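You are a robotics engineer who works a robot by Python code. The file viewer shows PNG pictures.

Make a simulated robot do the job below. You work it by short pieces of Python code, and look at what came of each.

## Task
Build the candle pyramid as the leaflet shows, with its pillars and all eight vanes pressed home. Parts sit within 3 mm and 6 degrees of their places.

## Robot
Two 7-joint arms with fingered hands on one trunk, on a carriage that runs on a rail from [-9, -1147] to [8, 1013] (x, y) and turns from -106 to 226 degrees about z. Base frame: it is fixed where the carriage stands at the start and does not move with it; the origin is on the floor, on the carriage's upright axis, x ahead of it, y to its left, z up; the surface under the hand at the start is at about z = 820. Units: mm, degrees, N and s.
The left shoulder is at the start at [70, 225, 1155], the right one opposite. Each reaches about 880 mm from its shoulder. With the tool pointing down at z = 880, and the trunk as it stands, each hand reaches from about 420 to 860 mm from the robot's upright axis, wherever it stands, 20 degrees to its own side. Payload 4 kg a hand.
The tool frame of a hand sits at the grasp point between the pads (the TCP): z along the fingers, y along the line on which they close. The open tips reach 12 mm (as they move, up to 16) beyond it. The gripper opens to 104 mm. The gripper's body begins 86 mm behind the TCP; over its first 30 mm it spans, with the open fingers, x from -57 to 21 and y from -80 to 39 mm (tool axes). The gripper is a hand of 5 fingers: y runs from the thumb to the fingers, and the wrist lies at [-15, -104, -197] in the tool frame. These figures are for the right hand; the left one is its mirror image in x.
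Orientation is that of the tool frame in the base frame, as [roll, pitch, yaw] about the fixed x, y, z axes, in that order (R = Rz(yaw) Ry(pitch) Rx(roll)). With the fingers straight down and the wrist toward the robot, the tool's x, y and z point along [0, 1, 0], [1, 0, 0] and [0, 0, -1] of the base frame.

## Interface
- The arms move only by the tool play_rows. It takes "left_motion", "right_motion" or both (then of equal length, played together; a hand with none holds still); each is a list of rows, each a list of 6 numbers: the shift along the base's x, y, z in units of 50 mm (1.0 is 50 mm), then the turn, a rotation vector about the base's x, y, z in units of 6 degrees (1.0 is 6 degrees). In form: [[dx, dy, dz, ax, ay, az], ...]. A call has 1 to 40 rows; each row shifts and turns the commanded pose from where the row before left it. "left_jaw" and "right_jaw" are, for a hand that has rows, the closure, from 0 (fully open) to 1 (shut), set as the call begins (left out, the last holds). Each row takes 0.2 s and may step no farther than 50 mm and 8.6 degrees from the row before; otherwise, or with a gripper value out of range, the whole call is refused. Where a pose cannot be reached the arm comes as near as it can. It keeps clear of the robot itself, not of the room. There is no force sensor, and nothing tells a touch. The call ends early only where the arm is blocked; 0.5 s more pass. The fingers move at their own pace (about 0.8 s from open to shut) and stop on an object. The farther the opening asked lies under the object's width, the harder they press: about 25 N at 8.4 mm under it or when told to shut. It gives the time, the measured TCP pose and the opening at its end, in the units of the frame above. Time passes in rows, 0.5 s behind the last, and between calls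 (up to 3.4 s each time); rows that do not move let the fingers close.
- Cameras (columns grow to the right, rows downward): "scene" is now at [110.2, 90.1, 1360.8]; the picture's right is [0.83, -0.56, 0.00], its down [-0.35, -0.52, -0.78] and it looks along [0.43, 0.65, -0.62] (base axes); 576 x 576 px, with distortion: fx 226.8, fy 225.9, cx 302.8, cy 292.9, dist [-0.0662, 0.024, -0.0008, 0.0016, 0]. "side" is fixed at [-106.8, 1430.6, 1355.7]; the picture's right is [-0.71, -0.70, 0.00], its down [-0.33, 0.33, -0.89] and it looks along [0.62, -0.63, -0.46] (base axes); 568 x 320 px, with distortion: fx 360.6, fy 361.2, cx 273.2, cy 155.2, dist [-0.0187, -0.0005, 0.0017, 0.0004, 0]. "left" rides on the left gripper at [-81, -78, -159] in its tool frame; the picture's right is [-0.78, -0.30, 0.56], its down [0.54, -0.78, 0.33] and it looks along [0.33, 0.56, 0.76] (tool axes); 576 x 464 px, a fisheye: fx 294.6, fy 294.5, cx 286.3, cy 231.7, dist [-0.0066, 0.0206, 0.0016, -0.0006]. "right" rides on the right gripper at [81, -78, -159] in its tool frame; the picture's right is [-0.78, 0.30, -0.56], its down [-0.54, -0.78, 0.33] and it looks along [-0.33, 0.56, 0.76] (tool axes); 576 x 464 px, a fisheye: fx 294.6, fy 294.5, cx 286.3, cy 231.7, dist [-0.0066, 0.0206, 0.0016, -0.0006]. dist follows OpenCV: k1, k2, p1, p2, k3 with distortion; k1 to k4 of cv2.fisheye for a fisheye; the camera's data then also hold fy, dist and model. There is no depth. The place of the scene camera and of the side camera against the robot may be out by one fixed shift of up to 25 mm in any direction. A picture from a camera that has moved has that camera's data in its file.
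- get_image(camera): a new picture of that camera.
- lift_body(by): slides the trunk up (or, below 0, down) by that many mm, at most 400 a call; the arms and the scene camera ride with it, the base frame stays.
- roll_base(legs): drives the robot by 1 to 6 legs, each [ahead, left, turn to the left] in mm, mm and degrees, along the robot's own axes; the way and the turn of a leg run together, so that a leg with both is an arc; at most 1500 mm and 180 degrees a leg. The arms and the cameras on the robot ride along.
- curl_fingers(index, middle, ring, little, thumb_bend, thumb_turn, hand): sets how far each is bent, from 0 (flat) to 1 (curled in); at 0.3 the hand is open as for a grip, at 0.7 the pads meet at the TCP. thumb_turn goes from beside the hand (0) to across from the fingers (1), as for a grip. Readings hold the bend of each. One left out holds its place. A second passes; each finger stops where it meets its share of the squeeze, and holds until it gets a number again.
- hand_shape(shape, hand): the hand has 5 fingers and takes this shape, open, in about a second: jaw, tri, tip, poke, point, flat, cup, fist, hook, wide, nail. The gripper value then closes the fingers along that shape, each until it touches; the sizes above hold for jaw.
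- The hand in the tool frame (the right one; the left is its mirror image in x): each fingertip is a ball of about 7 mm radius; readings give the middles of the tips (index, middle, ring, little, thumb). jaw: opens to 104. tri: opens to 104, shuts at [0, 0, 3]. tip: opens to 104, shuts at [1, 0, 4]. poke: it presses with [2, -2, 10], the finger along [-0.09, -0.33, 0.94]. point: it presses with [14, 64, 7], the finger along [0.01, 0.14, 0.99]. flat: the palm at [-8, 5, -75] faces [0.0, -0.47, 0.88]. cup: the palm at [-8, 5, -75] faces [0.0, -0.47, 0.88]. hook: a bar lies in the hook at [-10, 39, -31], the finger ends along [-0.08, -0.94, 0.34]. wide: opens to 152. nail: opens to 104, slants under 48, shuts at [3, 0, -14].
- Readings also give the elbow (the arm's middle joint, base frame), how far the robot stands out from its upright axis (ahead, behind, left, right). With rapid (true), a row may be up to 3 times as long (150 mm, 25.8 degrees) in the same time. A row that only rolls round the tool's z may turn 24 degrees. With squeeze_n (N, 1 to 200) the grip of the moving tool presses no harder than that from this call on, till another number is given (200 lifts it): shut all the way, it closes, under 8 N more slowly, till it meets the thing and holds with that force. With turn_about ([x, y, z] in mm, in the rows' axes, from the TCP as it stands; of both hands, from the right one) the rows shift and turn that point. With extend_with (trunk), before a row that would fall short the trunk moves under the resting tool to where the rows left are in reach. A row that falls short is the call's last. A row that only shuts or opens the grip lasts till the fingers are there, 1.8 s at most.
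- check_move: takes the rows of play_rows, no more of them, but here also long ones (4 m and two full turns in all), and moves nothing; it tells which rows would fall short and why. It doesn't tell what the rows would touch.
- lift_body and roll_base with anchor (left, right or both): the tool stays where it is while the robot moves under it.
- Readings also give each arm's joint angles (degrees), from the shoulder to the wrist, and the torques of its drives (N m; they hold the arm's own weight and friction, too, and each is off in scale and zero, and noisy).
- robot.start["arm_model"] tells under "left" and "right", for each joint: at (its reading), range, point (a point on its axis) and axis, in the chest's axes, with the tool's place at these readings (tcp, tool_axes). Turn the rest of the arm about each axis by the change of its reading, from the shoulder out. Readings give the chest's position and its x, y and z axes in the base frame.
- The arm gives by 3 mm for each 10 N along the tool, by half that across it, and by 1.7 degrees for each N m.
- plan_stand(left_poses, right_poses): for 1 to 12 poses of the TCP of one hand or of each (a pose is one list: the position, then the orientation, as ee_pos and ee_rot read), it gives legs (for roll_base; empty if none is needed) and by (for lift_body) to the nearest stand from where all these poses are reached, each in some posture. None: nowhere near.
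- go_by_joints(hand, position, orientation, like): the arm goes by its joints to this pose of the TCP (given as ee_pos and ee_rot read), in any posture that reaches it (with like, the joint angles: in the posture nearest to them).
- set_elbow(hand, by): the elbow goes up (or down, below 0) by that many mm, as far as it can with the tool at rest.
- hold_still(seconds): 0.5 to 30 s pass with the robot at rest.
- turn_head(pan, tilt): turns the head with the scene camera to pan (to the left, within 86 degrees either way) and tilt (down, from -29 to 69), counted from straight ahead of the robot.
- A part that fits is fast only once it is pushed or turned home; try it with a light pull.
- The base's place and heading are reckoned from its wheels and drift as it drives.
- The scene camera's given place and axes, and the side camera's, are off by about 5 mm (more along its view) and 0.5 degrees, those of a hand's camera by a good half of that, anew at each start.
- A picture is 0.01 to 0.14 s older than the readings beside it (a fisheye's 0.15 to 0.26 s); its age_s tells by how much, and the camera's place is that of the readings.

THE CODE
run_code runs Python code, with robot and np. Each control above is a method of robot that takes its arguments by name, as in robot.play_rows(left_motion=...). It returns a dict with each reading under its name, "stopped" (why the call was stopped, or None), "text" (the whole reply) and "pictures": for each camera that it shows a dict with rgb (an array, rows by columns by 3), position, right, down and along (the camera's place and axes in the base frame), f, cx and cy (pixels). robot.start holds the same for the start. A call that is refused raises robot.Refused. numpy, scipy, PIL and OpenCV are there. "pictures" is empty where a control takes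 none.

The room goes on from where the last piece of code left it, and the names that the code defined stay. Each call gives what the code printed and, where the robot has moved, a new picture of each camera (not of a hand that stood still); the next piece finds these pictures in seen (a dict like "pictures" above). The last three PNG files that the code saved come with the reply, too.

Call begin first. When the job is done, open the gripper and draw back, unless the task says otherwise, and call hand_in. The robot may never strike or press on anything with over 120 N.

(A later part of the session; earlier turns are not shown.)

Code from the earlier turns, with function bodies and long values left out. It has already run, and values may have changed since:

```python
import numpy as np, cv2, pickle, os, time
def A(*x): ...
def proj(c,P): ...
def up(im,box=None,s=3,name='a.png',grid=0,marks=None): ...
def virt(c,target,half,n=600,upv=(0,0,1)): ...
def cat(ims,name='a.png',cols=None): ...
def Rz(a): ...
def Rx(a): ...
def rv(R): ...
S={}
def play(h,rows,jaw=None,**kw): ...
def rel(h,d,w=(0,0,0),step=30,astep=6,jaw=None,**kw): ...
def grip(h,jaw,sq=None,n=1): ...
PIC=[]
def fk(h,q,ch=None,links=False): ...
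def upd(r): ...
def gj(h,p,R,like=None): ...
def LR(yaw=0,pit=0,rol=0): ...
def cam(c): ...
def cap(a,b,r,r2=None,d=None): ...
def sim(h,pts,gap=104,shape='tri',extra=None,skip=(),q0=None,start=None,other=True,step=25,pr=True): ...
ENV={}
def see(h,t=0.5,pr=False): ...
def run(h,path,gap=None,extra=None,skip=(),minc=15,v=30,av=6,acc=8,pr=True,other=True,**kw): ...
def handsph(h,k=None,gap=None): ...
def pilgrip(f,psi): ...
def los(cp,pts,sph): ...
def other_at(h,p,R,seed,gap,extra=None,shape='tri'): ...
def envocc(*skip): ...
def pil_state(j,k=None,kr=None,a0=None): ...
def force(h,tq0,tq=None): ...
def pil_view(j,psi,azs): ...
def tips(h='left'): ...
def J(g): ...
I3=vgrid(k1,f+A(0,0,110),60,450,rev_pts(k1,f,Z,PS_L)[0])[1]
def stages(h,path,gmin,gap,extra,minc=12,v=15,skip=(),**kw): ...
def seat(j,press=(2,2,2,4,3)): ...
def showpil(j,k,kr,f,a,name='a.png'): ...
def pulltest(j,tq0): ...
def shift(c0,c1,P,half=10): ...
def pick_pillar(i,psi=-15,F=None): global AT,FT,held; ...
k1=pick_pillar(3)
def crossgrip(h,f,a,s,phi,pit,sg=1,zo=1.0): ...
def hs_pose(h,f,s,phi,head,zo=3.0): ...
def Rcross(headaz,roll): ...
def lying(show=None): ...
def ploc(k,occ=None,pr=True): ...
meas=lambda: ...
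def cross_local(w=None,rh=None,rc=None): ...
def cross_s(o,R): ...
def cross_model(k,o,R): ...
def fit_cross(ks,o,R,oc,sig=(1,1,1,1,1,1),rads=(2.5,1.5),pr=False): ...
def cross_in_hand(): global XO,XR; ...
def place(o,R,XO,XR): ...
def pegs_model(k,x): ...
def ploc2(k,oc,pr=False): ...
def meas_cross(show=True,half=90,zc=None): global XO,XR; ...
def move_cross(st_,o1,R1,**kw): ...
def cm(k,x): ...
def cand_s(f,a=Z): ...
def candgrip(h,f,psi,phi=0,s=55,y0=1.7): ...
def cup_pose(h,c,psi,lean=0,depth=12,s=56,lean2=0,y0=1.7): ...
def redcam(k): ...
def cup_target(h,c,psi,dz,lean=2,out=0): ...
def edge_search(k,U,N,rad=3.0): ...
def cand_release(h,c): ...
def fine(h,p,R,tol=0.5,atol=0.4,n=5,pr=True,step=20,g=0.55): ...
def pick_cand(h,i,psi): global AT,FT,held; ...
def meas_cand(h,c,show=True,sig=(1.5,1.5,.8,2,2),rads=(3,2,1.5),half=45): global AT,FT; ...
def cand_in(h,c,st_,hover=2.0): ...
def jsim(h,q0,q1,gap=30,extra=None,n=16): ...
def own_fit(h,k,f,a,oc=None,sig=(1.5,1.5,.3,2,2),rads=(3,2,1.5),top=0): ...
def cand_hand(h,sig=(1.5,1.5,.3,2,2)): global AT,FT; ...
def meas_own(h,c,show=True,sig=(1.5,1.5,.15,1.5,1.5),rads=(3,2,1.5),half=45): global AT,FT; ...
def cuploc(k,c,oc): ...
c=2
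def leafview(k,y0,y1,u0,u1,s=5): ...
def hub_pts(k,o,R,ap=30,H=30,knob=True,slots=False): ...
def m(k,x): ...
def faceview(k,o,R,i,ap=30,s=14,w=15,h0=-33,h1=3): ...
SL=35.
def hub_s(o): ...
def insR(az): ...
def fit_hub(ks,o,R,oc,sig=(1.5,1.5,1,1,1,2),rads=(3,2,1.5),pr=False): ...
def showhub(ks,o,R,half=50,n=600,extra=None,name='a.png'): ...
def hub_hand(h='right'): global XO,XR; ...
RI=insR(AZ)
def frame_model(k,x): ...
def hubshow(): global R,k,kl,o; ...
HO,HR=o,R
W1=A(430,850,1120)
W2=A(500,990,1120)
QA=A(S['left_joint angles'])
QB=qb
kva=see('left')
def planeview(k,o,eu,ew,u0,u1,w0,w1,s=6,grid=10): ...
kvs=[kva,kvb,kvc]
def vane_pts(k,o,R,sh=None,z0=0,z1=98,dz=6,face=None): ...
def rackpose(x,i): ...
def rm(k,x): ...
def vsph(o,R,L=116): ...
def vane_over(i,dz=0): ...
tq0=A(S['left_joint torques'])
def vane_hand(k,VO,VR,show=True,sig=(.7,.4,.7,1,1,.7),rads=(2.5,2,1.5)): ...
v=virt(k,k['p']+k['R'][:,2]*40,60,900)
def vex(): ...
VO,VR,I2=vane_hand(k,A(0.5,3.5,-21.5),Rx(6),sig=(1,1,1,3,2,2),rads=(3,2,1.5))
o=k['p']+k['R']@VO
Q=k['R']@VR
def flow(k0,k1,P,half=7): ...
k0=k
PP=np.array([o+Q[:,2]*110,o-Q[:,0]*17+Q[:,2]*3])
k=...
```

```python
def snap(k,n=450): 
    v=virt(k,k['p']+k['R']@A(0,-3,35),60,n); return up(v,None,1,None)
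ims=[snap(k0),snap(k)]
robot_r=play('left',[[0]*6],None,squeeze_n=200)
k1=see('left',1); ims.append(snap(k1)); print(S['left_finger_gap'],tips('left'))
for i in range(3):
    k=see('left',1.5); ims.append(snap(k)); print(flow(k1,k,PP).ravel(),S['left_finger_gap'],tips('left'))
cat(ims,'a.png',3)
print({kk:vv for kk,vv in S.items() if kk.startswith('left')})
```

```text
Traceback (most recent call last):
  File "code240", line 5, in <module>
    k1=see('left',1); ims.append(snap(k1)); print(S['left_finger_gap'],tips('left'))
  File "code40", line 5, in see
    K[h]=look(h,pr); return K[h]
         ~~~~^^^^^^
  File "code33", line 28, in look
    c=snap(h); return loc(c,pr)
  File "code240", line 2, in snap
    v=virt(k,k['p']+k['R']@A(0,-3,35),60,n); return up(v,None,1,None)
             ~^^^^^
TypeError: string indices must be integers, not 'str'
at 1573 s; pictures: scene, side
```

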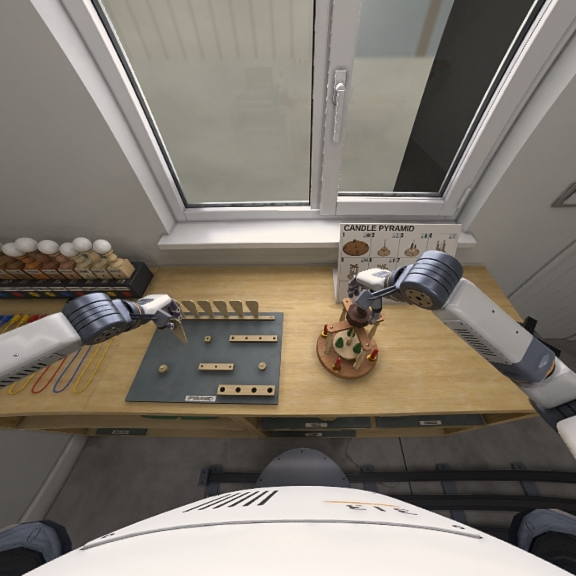

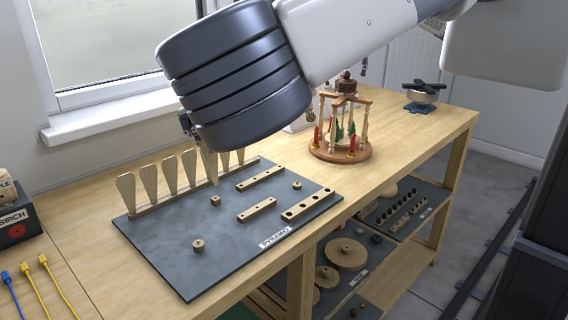

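```python
vsnap=snap
import linecache,re
def snap(cam):
    r=upd(robot.get_image(camera=cam)); c=r['pictures'][cam]
    c['cam']=cam; c['S']=dict(S); PIC.append(c); c['id']=len(PIC)-1
    return c
def src(fn,n=1500):
    out=None
    for name,ent in list(linecache.cache.items()):
        if name.startswith('code') and len(ent)>2:
            txt=''.join(ent[2]); m=list(re.finditer(r'^def %s\('%fn,txt,re.M))
            if m:
                t=txt[m[-1].start():]; e=re.search(r'\n\S',t); out=t[:e.start()] if e else t
    print(out[:n] if out else None)
k1=see('left',0.5); ims.append(vsnap(k1)); print(S['left_finger_gap'],tips('left'))
for i in range(3):
    k=see('left',1.5); ims.append(vsnap(k)); print(flow(k1,k,PP).ravel(),S['left_finger_gap'],tips('left'))
cat(ims,'a.png',3)
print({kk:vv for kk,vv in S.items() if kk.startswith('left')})
for f in ('grip','play','J','tips','loc','look','fit_edges','edge_search','rel','hold'): src(f)
```

```text
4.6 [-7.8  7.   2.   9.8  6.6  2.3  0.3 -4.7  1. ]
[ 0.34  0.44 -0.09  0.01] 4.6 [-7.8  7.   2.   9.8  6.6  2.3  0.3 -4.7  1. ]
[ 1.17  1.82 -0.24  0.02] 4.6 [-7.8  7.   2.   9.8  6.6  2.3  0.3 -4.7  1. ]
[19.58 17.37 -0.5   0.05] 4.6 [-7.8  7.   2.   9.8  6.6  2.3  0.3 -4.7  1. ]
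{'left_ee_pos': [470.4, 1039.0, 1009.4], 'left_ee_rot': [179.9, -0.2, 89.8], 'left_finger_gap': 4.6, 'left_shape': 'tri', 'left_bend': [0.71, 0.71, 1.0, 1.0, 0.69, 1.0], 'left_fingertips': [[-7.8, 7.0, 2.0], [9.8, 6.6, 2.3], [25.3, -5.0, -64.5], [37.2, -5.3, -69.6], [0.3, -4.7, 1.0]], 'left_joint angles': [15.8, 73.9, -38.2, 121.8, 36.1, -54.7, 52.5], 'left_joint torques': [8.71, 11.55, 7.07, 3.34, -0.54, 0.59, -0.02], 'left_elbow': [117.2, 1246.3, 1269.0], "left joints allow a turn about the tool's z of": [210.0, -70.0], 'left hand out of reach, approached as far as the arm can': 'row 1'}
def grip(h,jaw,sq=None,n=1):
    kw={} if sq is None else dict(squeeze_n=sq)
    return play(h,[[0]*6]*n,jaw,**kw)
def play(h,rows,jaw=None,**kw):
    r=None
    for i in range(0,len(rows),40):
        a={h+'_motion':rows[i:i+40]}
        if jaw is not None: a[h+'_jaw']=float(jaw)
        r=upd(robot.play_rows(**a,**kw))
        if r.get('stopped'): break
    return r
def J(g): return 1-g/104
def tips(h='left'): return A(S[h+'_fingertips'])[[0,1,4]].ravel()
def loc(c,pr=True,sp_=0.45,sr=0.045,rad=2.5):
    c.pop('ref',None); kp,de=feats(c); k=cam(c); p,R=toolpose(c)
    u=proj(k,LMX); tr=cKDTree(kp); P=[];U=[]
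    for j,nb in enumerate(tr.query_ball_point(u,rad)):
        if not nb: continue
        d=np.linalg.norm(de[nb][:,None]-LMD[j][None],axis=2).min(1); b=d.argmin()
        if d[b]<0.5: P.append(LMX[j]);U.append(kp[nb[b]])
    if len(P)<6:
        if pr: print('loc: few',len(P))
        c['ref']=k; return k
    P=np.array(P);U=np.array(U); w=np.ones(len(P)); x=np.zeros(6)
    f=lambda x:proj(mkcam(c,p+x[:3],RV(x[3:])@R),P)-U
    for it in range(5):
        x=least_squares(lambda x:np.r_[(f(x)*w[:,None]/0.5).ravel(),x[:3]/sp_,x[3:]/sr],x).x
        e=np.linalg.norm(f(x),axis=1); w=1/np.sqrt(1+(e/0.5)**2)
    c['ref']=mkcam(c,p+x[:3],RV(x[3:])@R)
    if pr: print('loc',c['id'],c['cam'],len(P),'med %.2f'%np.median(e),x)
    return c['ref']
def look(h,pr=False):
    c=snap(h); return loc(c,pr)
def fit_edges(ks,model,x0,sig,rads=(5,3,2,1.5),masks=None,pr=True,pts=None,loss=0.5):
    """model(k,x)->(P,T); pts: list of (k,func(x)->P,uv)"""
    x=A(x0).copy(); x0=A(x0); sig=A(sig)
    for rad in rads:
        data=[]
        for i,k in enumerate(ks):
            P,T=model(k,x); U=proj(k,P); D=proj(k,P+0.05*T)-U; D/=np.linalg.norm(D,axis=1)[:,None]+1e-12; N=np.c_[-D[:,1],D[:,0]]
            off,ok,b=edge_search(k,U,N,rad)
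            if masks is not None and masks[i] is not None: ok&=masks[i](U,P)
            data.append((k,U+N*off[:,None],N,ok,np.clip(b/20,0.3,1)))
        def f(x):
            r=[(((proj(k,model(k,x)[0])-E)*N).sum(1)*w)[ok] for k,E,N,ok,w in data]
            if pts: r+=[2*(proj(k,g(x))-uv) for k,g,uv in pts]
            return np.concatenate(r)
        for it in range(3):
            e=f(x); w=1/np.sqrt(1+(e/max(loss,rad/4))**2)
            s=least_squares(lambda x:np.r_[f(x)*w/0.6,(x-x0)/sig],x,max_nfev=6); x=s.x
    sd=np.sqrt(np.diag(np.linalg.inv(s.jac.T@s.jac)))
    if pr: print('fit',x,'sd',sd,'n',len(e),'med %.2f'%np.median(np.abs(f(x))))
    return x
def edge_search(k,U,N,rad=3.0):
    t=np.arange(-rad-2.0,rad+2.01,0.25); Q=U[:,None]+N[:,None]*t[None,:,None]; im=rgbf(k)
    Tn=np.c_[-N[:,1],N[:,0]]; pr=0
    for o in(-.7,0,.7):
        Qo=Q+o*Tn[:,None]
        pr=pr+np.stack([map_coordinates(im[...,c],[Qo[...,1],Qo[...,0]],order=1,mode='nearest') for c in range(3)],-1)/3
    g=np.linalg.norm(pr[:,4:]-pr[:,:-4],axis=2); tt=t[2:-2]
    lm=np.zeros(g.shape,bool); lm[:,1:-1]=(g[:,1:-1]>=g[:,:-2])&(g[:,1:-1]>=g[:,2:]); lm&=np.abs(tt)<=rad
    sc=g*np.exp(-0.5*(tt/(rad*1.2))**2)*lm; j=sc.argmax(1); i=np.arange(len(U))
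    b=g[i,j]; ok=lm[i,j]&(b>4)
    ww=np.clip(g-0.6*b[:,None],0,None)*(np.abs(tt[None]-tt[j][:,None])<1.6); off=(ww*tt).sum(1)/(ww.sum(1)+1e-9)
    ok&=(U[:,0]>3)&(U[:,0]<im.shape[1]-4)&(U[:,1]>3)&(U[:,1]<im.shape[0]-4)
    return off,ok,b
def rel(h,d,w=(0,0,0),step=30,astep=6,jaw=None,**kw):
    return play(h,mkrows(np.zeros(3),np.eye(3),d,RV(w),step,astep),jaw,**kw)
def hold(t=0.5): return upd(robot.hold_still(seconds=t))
at 1578 s; pictures: scene, side, a.png
```

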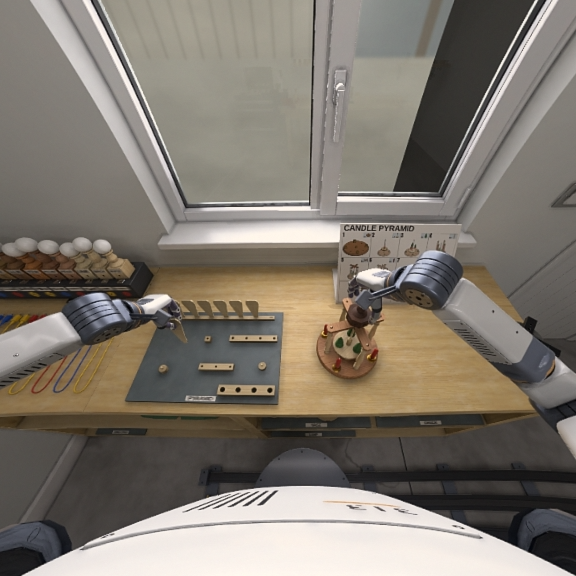

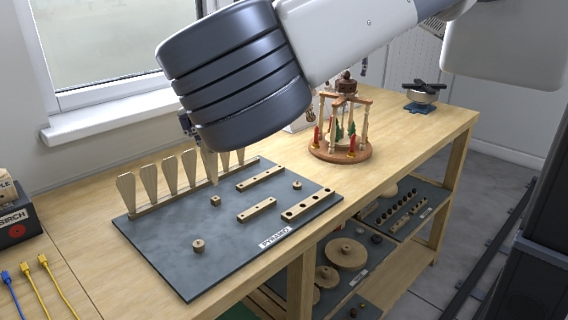

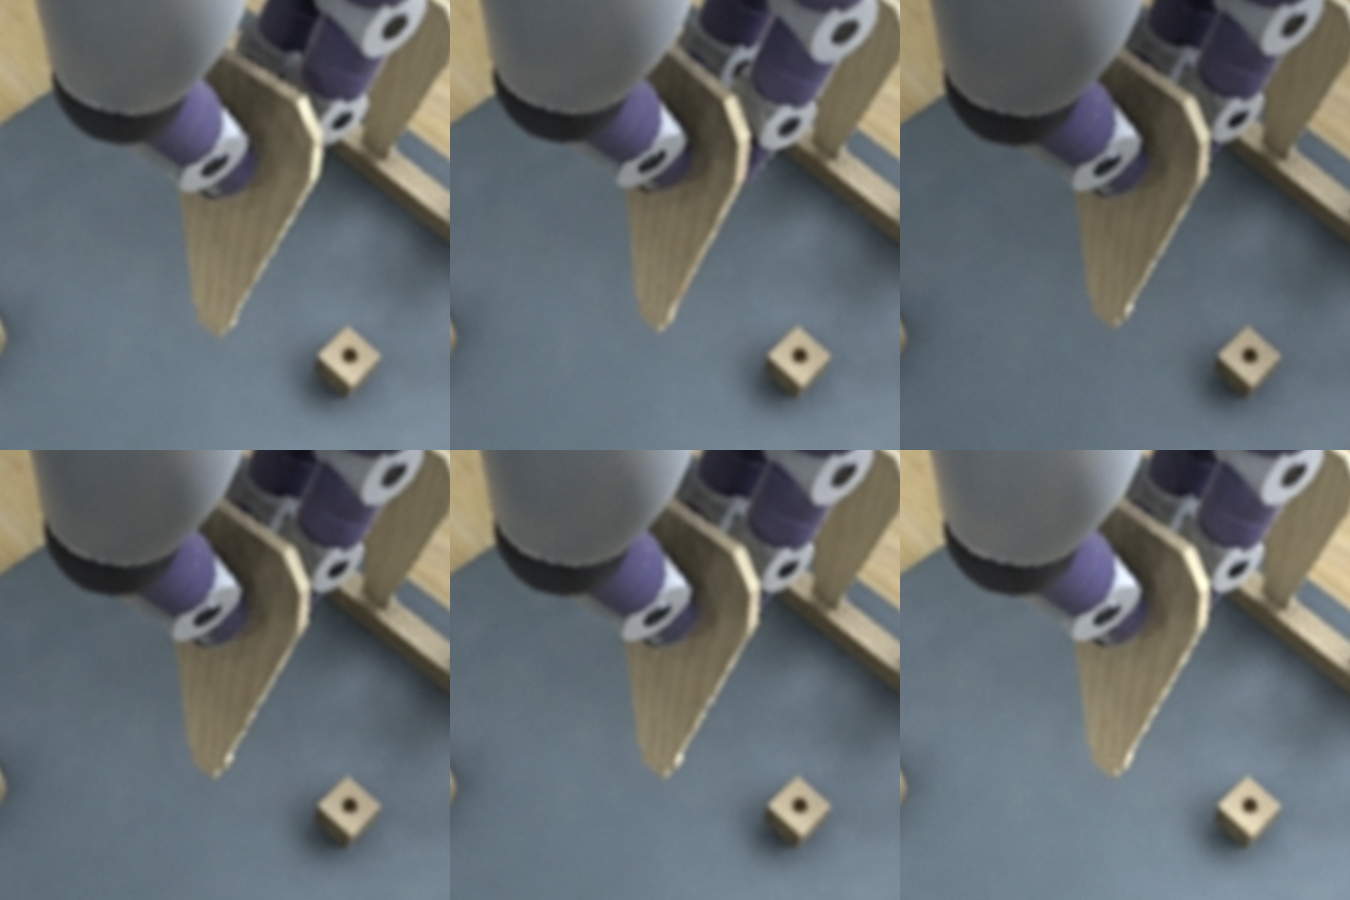

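```python
S.pop('left hand out of reach, approached as far as the arm can',None)
KN=A(479.8,540.9,1062)
def knob_pose(psi): R=LR(psi); return KN-R[:,1]*0.8,R
grip('right',J(36),200)
p,R=knob_pose(20)
k=fine('right',p+A(0,0,25),R,tol=0.6); rel('right',(0,0,-24),step=5); k=fine('right',p,R,tol=0.5,n=3)
o,R=fit_hub([k],HO,HR,handsph('right',k),sig=(1,1,.2,.4,.4,2),pr=True); print(o,rv(R))
I1=up(virt(k,o,50,600),None,1,None,marks=None)
for g in (24,19,13):
    grip('right',J(g),200); print(g,S['right_finger_gap'],tips('right'))
k=see('right',1.0); print(k['p'],S['right_finger_gap'],tips('right'))
o,R=fit_hub([k],o,R,handsph('right',k),sig=(1,1,.2,.4,.4,3),pr=True); print(o,rv(R))
v=virt(k,o,50,600)
cat([I1,up(v,None,1,None,marks=proj(v,hub_pts(k,o,R,29.8,28)[0]))],'a.png')
```

```text
fine right 5 at [ 479.48  540.21 1087.26] err [-0.43  0.42 -0.26] [0.1  0.01 0.01]
fine right 2 at [ 478.93  540.45 1062.23] err [ 0.12  0.18 -0.23] [0.07 0.   0.01]
fit [ 0.24  0.23  0.04  0.26  0.17 -1.22] sd [0.18 0.14 0.19 0.33 0.33 0.67] n 37 med 0.16
[ 480.39  540.41 1045.73] [-0.1  -0.01 19.08]
24 21.0 [  8.9  18.3   4.6  -8.7  19.2   3.8   0.1 -20.    2.6]
19 20.6 [  8.8  14.9   3.7  -8.8  16.3   4.   -0.7 -17.    2.2]
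13 15.6 [  8.8  14.1   3.4  -7.7  14.    2.3  -0.3 -13.4   1.8]
[ 478.94  540.29 1061.81] 14.9 [  8.6  13.9   3.5  -8.3  13.2   4.1  -0.1 -14.    3.5]
fit [-0.21  0.35  0.06  0.22  0.3  -0.39] sd [0.19 0.15 0.2  0.34 0.35 0.74] n 37 med 0.31
[ 480.18  540.76 1045.78] [ 0.16  0.25 18.69]
at 1594 s; pictures: scene, right, side, a.png
```

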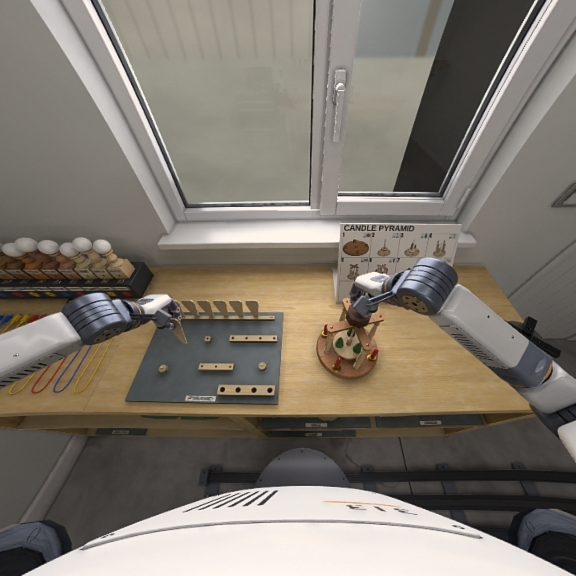

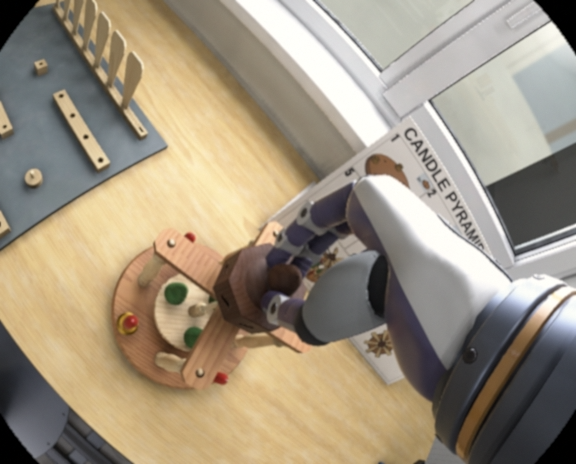

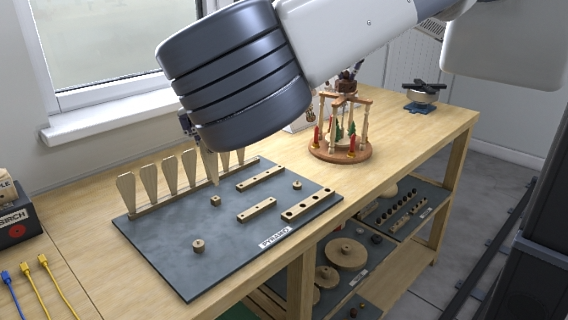

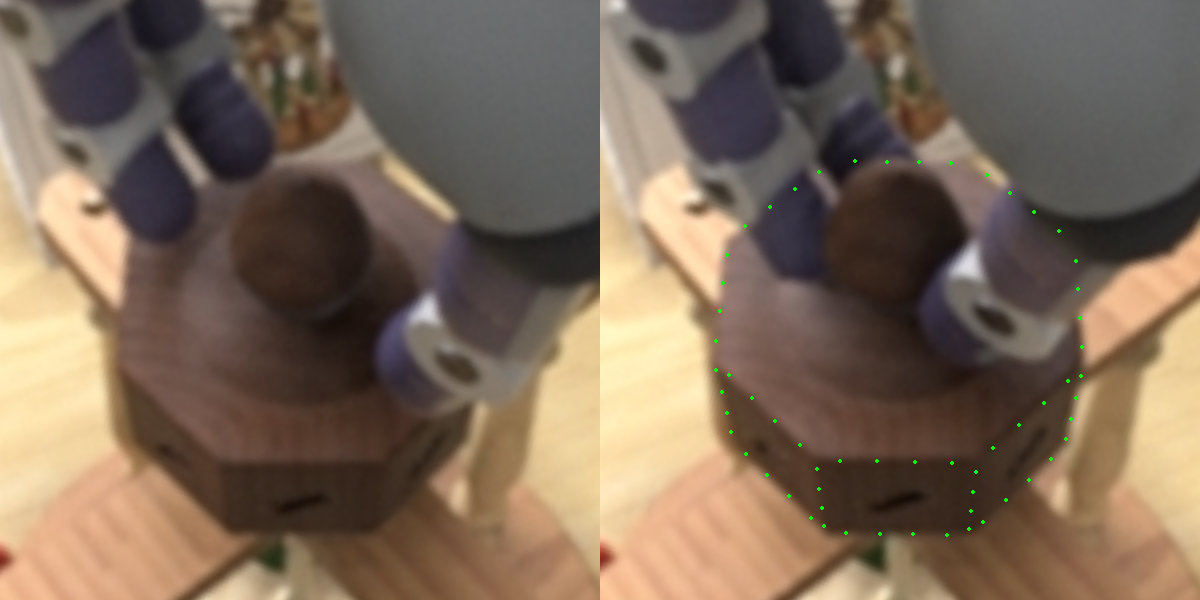

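```python
HO,HR=o,R
k=see('left',0)
VO,VR,I2=vane_hand(k,A(0.9,3.5,-21.5),Rx(6)@Rz(-5),sig=(1,1,1,3,2,5),rads=(3,2,1.5))
VTIP=113.5
def slot(HO,HR,az=110):
    a0=np.degrees(np.arctan2(HR[1,0],HR[0,0])); i=int(np.round((az-a0)/45)); Q=HR@Rz(45*i)
    rad,t,z=Q.T; n=np.cos(np.radians(SL))*z-np.sin(np.radians(SL))*t
    return HO-14*z+30*rad,np.c_[np.cross(n,-rad),n,-rad]
def vane_goal(gap):
    s,Q=slot(HO,HR); return place(s-Q[:,2]*(VTIP+gap),Q,VO,VR)
def to_hub():
    run('left',[(W2,LR(0))],gap=4,extra=vex(),minc=10,v=20,av=4,acc=4,pr=False)
    w=jsim('left',A(S['left_joint angles']),QA,gap=4,extra=vex()); print('jsim',w[0])
    assert w[0][0]>20
    gj('left',W1,RI,QA); print(S['left_finger_gap'],tips('left'))
to_hub()
k=see('left',0.5)
VO,VR,I3=vane_hand(k,VO,VR,sig=(1,1,1,3,2,4),rads=(3,2,1.5))
cat([I2,I3],'a.png')
print(vane_goal(25)); sim('left',[vane_goal(60),vane_goal(25),vane_goal(-9)],gap=4,skip=('hub',))
```

```text
in hand [  2.62   4.54 -21.73] [ 9.01 -1.25 -2.4 ] tip [ -0.28 -13.58  92.81] 5.1
jsim (np.float64(83.37217148053675), 'held', 'vane6')
Traceback (most recent call last):
  File "code244", line 16, in <module>
    to_hub()
    ~~~~~~^^
  File "code244", line 15, in to_hub
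    gj('left',W1,RI,QA); print(S['left_finger_gap'],tips('left'))
    ~~^^^^^^^^^^^^^^^^^
Refused: it found no way there; nothing moved
at 1597 s; pictures: scene, left, side
```

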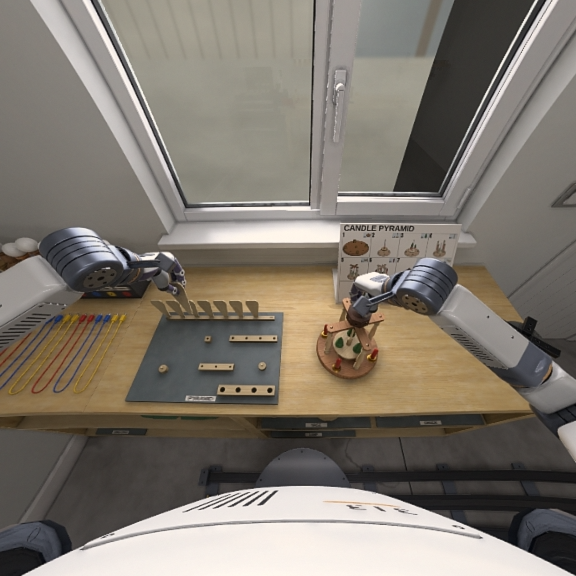

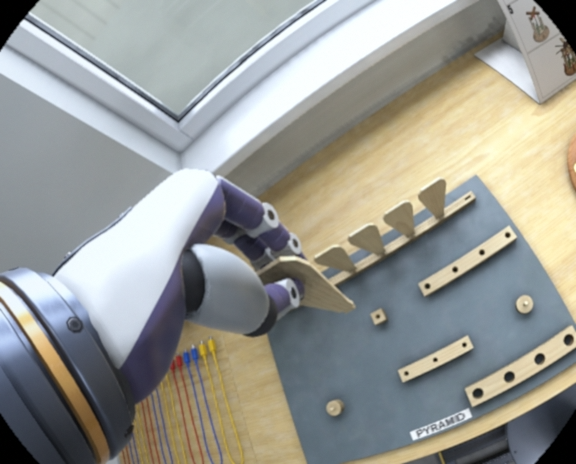

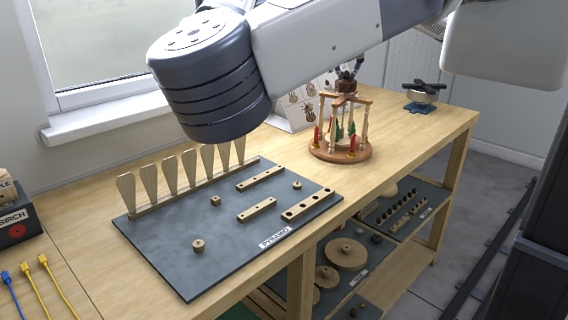

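```python
q0=A(S['left_joint angles']); print(q0,QA,QB,S['left_finger_gap'],tips('left'))
for t in np.linspace(0,1,7):
    q=q0+t*(QA-q0); P,Rr=fk('left',q)[:2]; print(np.round(q),np.round(P),np.round(P+Rr[:,2]*95))
src('gj')
```

```text
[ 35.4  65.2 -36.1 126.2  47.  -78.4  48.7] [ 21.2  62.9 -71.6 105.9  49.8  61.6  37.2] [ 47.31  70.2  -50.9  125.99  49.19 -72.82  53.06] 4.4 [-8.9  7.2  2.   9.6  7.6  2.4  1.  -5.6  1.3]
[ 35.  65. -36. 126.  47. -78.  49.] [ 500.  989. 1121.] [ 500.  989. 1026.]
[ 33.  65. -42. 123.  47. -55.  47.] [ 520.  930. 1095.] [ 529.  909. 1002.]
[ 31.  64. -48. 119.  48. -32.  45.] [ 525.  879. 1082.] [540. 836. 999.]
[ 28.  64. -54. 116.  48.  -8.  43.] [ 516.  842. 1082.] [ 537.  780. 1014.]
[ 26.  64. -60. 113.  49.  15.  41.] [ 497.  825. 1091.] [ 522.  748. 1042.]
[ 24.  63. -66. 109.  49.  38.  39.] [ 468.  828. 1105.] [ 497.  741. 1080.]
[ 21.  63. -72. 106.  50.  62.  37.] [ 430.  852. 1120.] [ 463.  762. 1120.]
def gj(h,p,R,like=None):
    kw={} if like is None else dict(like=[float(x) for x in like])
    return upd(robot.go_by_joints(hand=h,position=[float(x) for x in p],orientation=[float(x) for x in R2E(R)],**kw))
at 1597 s; pictures: none, as the robot has not moved
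```

```python
def hops(q1,ts=(0.35,0.8,1.0)):
    q0=A(S['left_joint angles'])
    for t in ts:
        q=q0+t*(A(q1)-q0); P,Rr=fk('left',q)[:2]
        try: gj('left',P,Rr,q)
        except robot.Refused as e: print('refused at',t,e); return False
        print(t,S['left_joint angles'],S['left_finger_gap'])
    return True
ok=hops(QA)
k=see('left',0.5)
VO,VR,I3=vane_hand(k,VO,VR,sig=(1,1,1,3,2,4),rads=(3,2,1.5))
cat([I2,I3],'a.png')
```

```text
0.35 [28.8, 63.7, -46.3, 119.2, 49.1, -30.5, 42.9] 5.0
0.8 [23.5, 63.2, -63.7, 110.0, 48.5, 33.0, 40.1] 4.1
1.0 [19.4, 62.4, -69.4, 105.7, 48.6, 60.8, 37.9] 4.1
in hand [  1.98   6.13 -21.77] [11.57 -1.48 -7.56] tip [ -2.53 -16.88  91.83] 4.3
at 1602 s; pictures: scene, left, side, a.png
```

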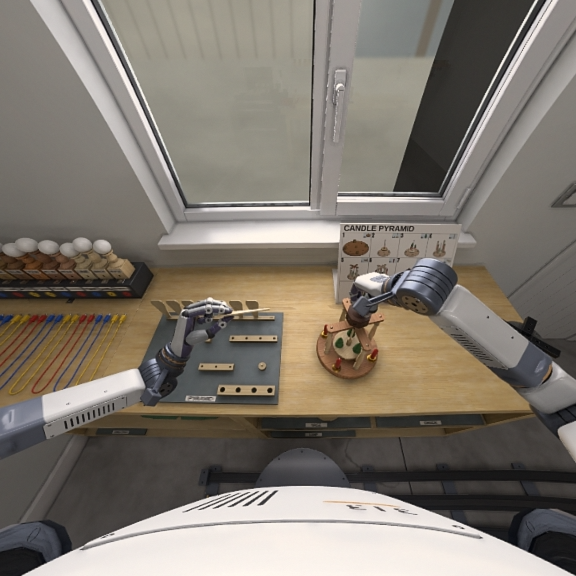

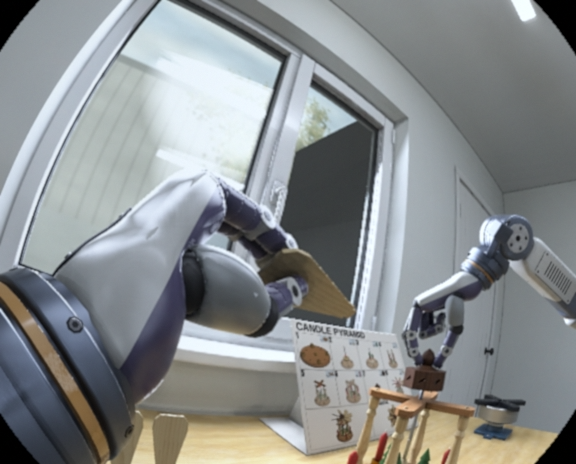

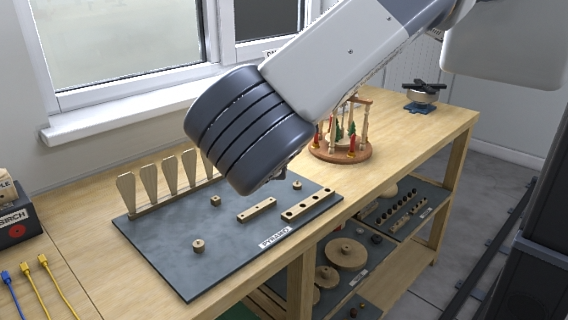

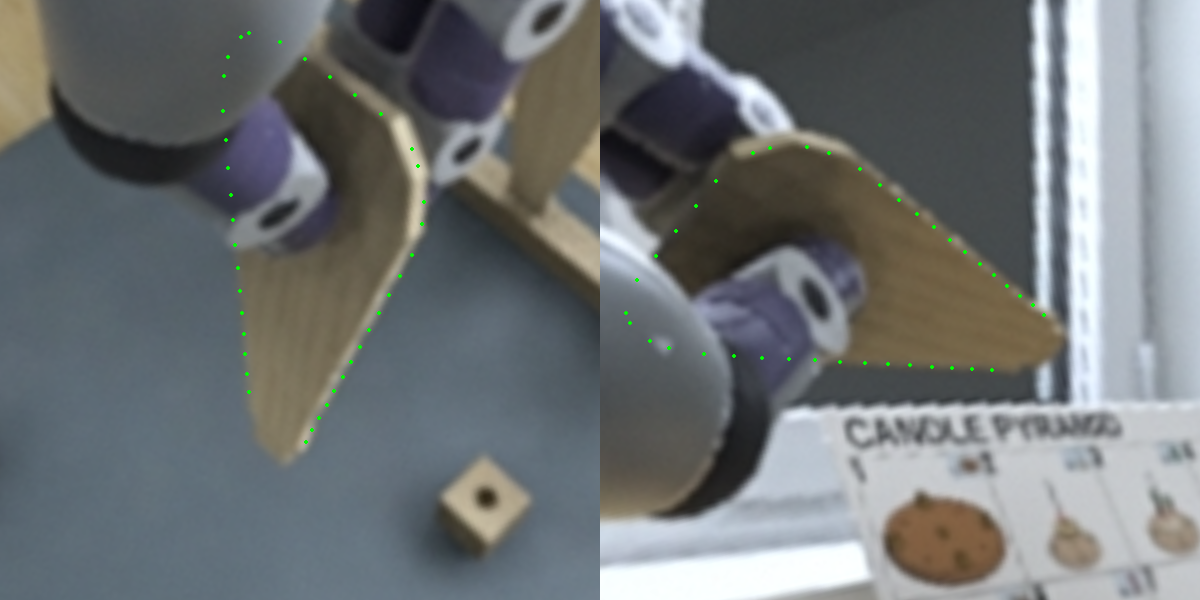

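```python
print(vane_goal(25)[0],rv(vane_goal(25)[1]@RI.T))
pg,Rg=vane_goal(70)
sim('left',[(pg+A(0,0,30),Rg),vane_goal(70),vane_goal(25),vane_goal(-9)],gap=4,skip=('hub',))
src('robot_s',2500); src('hand_s',2500)
print({kk:(np.round(v[:,:3].min(0)),np.round(v[:,:3].max(0))) for kk,v in ENV.items() if kk in('jig','box')})
```

```text
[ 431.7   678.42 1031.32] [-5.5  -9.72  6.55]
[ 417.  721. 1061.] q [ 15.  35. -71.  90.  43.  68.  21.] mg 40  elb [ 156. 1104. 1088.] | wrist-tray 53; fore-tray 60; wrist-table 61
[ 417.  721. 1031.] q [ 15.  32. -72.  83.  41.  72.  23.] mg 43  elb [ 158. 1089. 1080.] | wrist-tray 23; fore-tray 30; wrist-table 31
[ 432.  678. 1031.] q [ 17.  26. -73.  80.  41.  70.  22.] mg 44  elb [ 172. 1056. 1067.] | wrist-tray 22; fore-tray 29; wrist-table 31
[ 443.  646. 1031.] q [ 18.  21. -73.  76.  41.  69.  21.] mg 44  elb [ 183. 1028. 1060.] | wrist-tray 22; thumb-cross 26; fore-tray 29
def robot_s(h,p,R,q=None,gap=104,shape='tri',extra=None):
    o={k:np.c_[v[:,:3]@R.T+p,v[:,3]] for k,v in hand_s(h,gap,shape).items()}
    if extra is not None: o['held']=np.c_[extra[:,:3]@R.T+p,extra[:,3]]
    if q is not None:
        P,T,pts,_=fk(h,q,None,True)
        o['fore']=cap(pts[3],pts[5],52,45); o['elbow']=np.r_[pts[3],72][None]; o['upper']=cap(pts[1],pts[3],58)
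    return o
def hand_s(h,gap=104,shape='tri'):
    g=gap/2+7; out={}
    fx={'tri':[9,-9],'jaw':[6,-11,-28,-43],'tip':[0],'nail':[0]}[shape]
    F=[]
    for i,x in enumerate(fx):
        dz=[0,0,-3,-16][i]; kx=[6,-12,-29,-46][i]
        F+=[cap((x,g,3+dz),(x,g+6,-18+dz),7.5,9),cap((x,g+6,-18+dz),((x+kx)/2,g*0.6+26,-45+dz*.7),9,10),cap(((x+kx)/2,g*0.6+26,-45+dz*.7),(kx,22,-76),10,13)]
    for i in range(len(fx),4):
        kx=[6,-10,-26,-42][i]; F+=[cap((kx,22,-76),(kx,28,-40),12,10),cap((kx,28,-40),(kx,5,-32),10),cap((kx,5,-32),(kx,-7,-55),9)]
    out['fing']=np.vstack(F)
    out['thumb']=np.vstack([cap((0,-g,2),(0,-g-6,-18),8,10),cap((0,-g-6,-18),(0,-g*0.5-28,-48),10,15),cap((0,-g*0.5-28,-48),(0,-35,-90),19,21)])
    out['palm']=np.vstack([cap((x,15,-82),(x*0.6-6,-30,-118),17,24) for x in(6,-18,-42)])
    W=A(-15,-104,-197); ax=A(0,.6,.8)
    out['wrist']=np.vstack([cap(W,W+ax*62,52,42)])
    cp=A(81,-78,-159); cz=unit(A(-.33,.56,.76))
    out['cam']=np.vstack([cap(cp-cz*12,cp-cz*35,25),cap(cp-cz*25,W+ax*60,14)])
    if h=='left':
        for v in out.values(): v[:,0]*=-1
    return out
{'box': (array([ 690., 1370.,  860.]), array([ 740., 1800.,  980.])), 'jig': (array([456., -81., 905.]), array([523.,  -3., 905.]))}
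at 1602 s; pictures: none, as the robot has not moved
```

```python
src('clear',2500)
p,R=vane_goal(0); print(p+R@A(15,-104,-197))
c=cam(snap('scene')); 
cat([up(virt(c,A(370,850,845),130,700),None,1,None),planeview(kvs[6],A(400,850,843),A(0,-1,0),A(1,0,0),-130,110,-90,90,3.5),planeview(kvs[3],A(400,850,843),A(0,-1,0),A(1,0,0),-130,110,-90,90,3.5)],'a.png',2)
```

```text
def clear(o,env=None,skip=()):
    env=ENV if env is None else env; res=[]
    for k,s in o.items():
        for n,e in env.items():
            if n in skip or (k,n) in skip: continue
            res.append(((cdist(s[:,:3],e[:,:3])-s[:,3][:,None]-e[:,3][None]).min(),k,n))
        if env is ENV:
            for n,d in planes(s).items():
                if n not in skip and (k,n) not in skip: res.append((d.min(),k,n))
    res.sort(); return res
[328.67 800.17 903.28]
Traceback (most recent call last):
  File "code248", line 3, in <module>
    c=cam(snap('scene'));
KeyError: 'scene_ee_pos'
at 1602 s; pictures: none, as the robot has not moved
```

```python
src('planes',2500); src('cam',1200)
cat([planeview(kk,A(400,850,843),A(0,-1,0),A(1,0,0),-130,110,-90,90,3.5) for kk in (kva,k0)]+[up(virt(k0,A(350,850,840),110,700),None,1,None)],'a.png',2)
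```

```text
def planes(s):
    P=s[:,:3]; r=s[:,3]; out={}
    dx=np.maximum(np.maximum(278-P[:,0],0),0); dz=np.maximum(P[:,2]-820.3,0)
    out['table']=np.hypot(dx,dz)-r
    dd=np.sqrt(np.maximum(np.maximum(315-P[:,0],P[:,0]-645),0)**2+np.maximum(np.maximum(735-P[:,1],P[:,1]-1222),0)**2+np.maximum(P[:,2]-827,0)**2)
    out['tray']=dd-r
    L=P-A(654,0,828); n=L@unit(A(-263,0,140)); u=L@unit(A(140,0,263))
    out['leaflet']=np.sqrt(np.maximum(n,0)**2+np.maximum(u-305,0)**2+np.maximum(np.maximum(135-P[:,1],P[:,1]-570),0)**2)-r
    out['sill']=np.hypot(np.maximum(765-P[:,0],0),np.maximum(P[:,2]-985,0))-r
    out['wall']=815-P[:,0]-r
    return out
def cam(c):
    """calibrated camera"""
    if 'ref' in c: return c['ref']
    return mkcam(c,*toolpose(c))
at 1602 s; pictures: a.png
```

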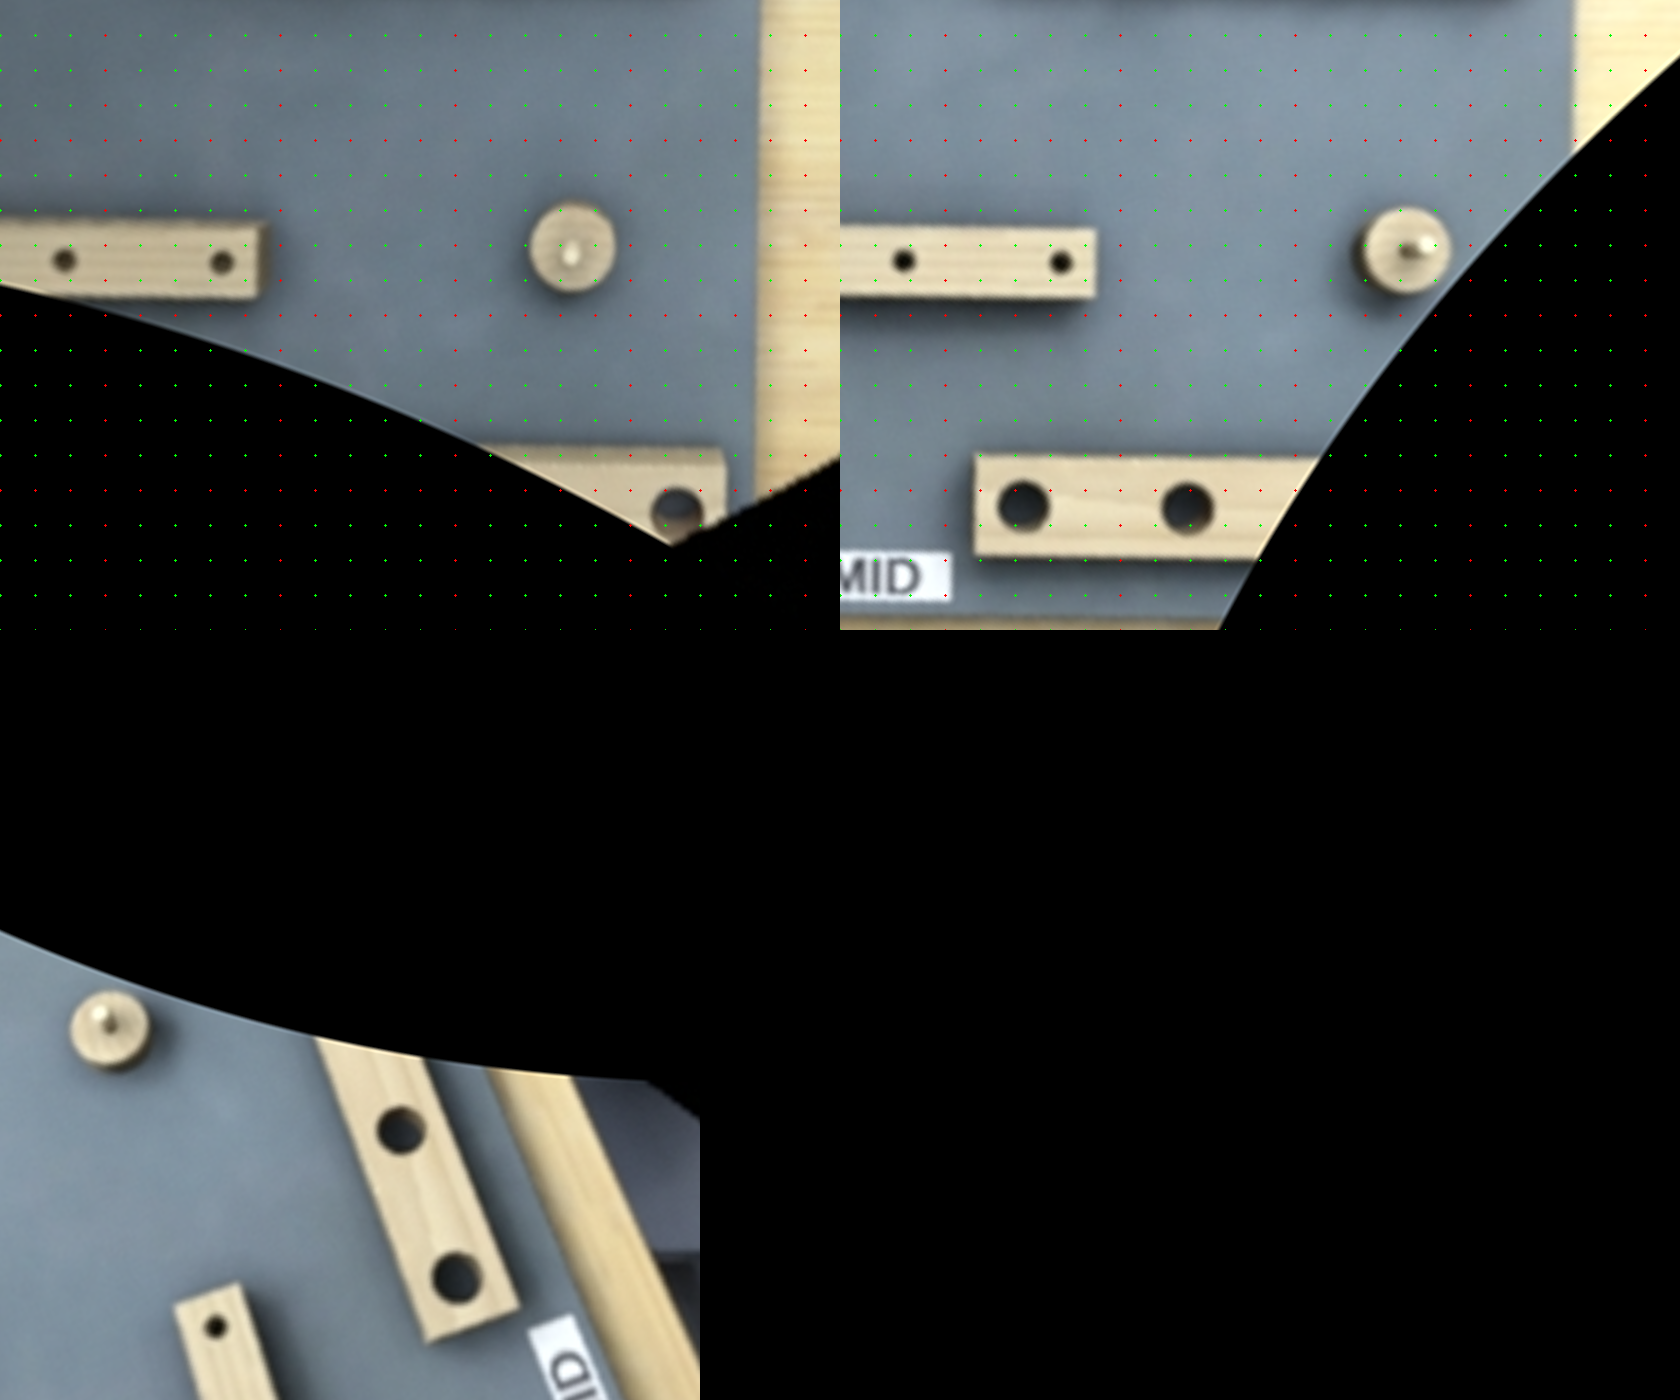

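```python
ENV['holder']=np.array([[x,y,838,6] for x in (335,345,355) for y in np.arange(776,940,8)],float)
ENV['peg']=np.vstack([cap(A(420,817,835),A(420,817,840),13),cap(A(420,817,843),A(420,817,862),4)])
ENV['holder2']=np.array([[x,y,838,6] for x in (410,420) for y in np.arange(910,1030,8)],float)
def goal_az(az,gap):
    Q=insR(az); s=A(479.8,540.9,1031.8)-Q[:,2]*30; return place(s-Q[:,2]*(VTIP+gap),Q,VO,VR)
for az in (120,127,135):
    print(az); pg,Rg=goal_az(az,70)
    sim('left',[(pg+A(0,0,30),Rg),goal_az(az,70),goal_az(az,25),goal_az(az,-9)],gap=4,skip=('hub',))
print({kk:vv for kk,vv in S.items() if 'stands' in kk or 'chest' in kk})
```

```text
120
[ 383.  705. 1061.] q [  7.  32. -70.  95.  45.  70.   4.] mg 38  elb [ 118. 1086. 1069.] | wrist-table 64; fore-table 71; wrist-holder 71
[ 383.  705. 1031.] q [  7.  29. -71.  88.  44.  74.   7.] mg 41  elb [ 120. 1073. 1063.] | wrist-table 36; fore-table 43; wrist-tray 48
[ 405.  666. 1031.] q [ 10.  23. -71.  83.  44.  72.   6.] mg 42  elb [ 137. 1038. 1051.] | wrist-table 30; wrist-holder 34; wrist-tray 35
[ 422.  637. 1031.] q [ 12.  18. -71.  79.  44.  71.   6.] mg 41  elb [ 150. 1010. 1045.] | wrist-holder 25; wrist-tray 27; wrist-table 30
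127
[ 364.  692. 1061.] q [  3.  28. -70.  96.  46.  72.  -5.] mg 37  elb [  95. 1066. 1057.] | wrist-table 77; fore-table 84; wrist-tray 93
[ 364.  692. 1031.] q [  3.  26. -70.  89.  44.  76.  -2.] mg 39  elb [  97. 1054. 1052.] | wrist-table 52; fore-table 59; wrist-tray 73
[ 391.  656. 1031.] q [  6.  20. -70.  84.  45.  74.  -2.] mg 40  elb [ 116. 1020. 1042.] | wrist-table 38; fore-table 45; wrist-tray 53
[ 411.  629. 1031.] q [  9.  15. -70.  79.  45.  73.  -2.] mg 38  elb [ 132.  993. 1037.] | wrist-table 32; fore-table 38; thumb-cross 39
135
[ 344.  675. 1061.] q [ -2.  22. -70.  95.  45.  76. -15.] mg 35  elb [  71. 1036. 1044.] | wrist-table 96; fore-table 103; wrist-holder 111
[ 344.  675. 1031.] q [ -1.  20. -70.  88.  44.  80. -11.] mg 35  elb [  74. 1025. 1040.] | wrist-table 75; fore-table 82; wrist-tray 99
[ 375.  643. 1031.] q [  2.  15. -70.  82.  45.  78. -11.] mg 36  elb [  95.  992. 1033.] | wrist-table 53; fore-table 60; thumb-cross 73
[ 399.  619. 1031.] q [  5.  10. -69.  78.  46.  76. -10.] mg 33  elb [ 113.  967. 1030.] | wrist-table 40; fore-table 47; fing-cross 48
{'stands out': [530.0, 228.0, 592.0, 2066.0], 'chest position': [5.6, 698.1, 1365.6], 'chest axes': [[1.0, 0.003, -0.0002], [-0.003, 1.0, 0.0], [0.0002, 0.0, 1.0]]}
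at 1602 s; pictures: none, as the robot has not moved
```

```python
AZ=123
def slot(HO,HR,az=None):
    az=AZ if az is None else az
    a0=np.degrees(np.arctan2(HR[1,0],HR[0,0])); i=int(np.round((az-a0)/45)); Q=HR@Rz(45*i)
    rad,t,z=Q.T; n=np.cos(np.radians(SL))*z-np.sin(np.radians(SL))*t
    return HO-14*z+30*rad,np.c_[np.cross(n,-rad),n,-rad]
rel('right',(0,0,0),(0,0,14.3),astep=2)
k=see('right',0.7)
HO,HR=fit_hub([k],HO,Rz(33),handsph('right',k),sig=(1,1,.2,.3,.3,3),pr=True); print(HO,rv(HR),S['right_finger_gap'])
pg,Rg=vane_goal(75)
stages('left',[[(pg+A(0,0,50),Rg)],[vane_goal(70),vane_goal(25)]],1,4,vex(),minc=12,v=15)
kl=see('left',0.7); k=see('right',0)
s,Q=slot(HO,HR); o=kl['p']+kl['R']@VO; Rv=kl['R']@VR
cat([up(v,None,1,None,marks=proj(v,np.vstack([vane_pts(kk,o,Rv)[0],hub_pts(kk,HO,HR,29.8,28)[0],s]))) for kk in (kl,k) for v in [virt(kk,s-Q[:,2]*50,95,900)]],'a.png')
```

```text
fit [0.34 0.36 0.07 0.01 0.19 1.03] sd [0.19 0.14 0.2  0.28 0.28 0.78] n 41 med 0.31
[ 480.53  541.12 1045.86] [ 0.07  0.18 34.03] 15.6
[367.0, 703.6, 1081.4] 4.2 [-10.6   8.3   2.8   9.9   6.1   2.9  -1.2  -5.2   1. ]
[399.7, 662.7, 1032.8] 3.7 [-8.5  8.9  3.6  7.6  5.6  2.1 -2.7 -4.9  1.6]
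at 1612 s; pictures: scene, right, left, side, a.png
```

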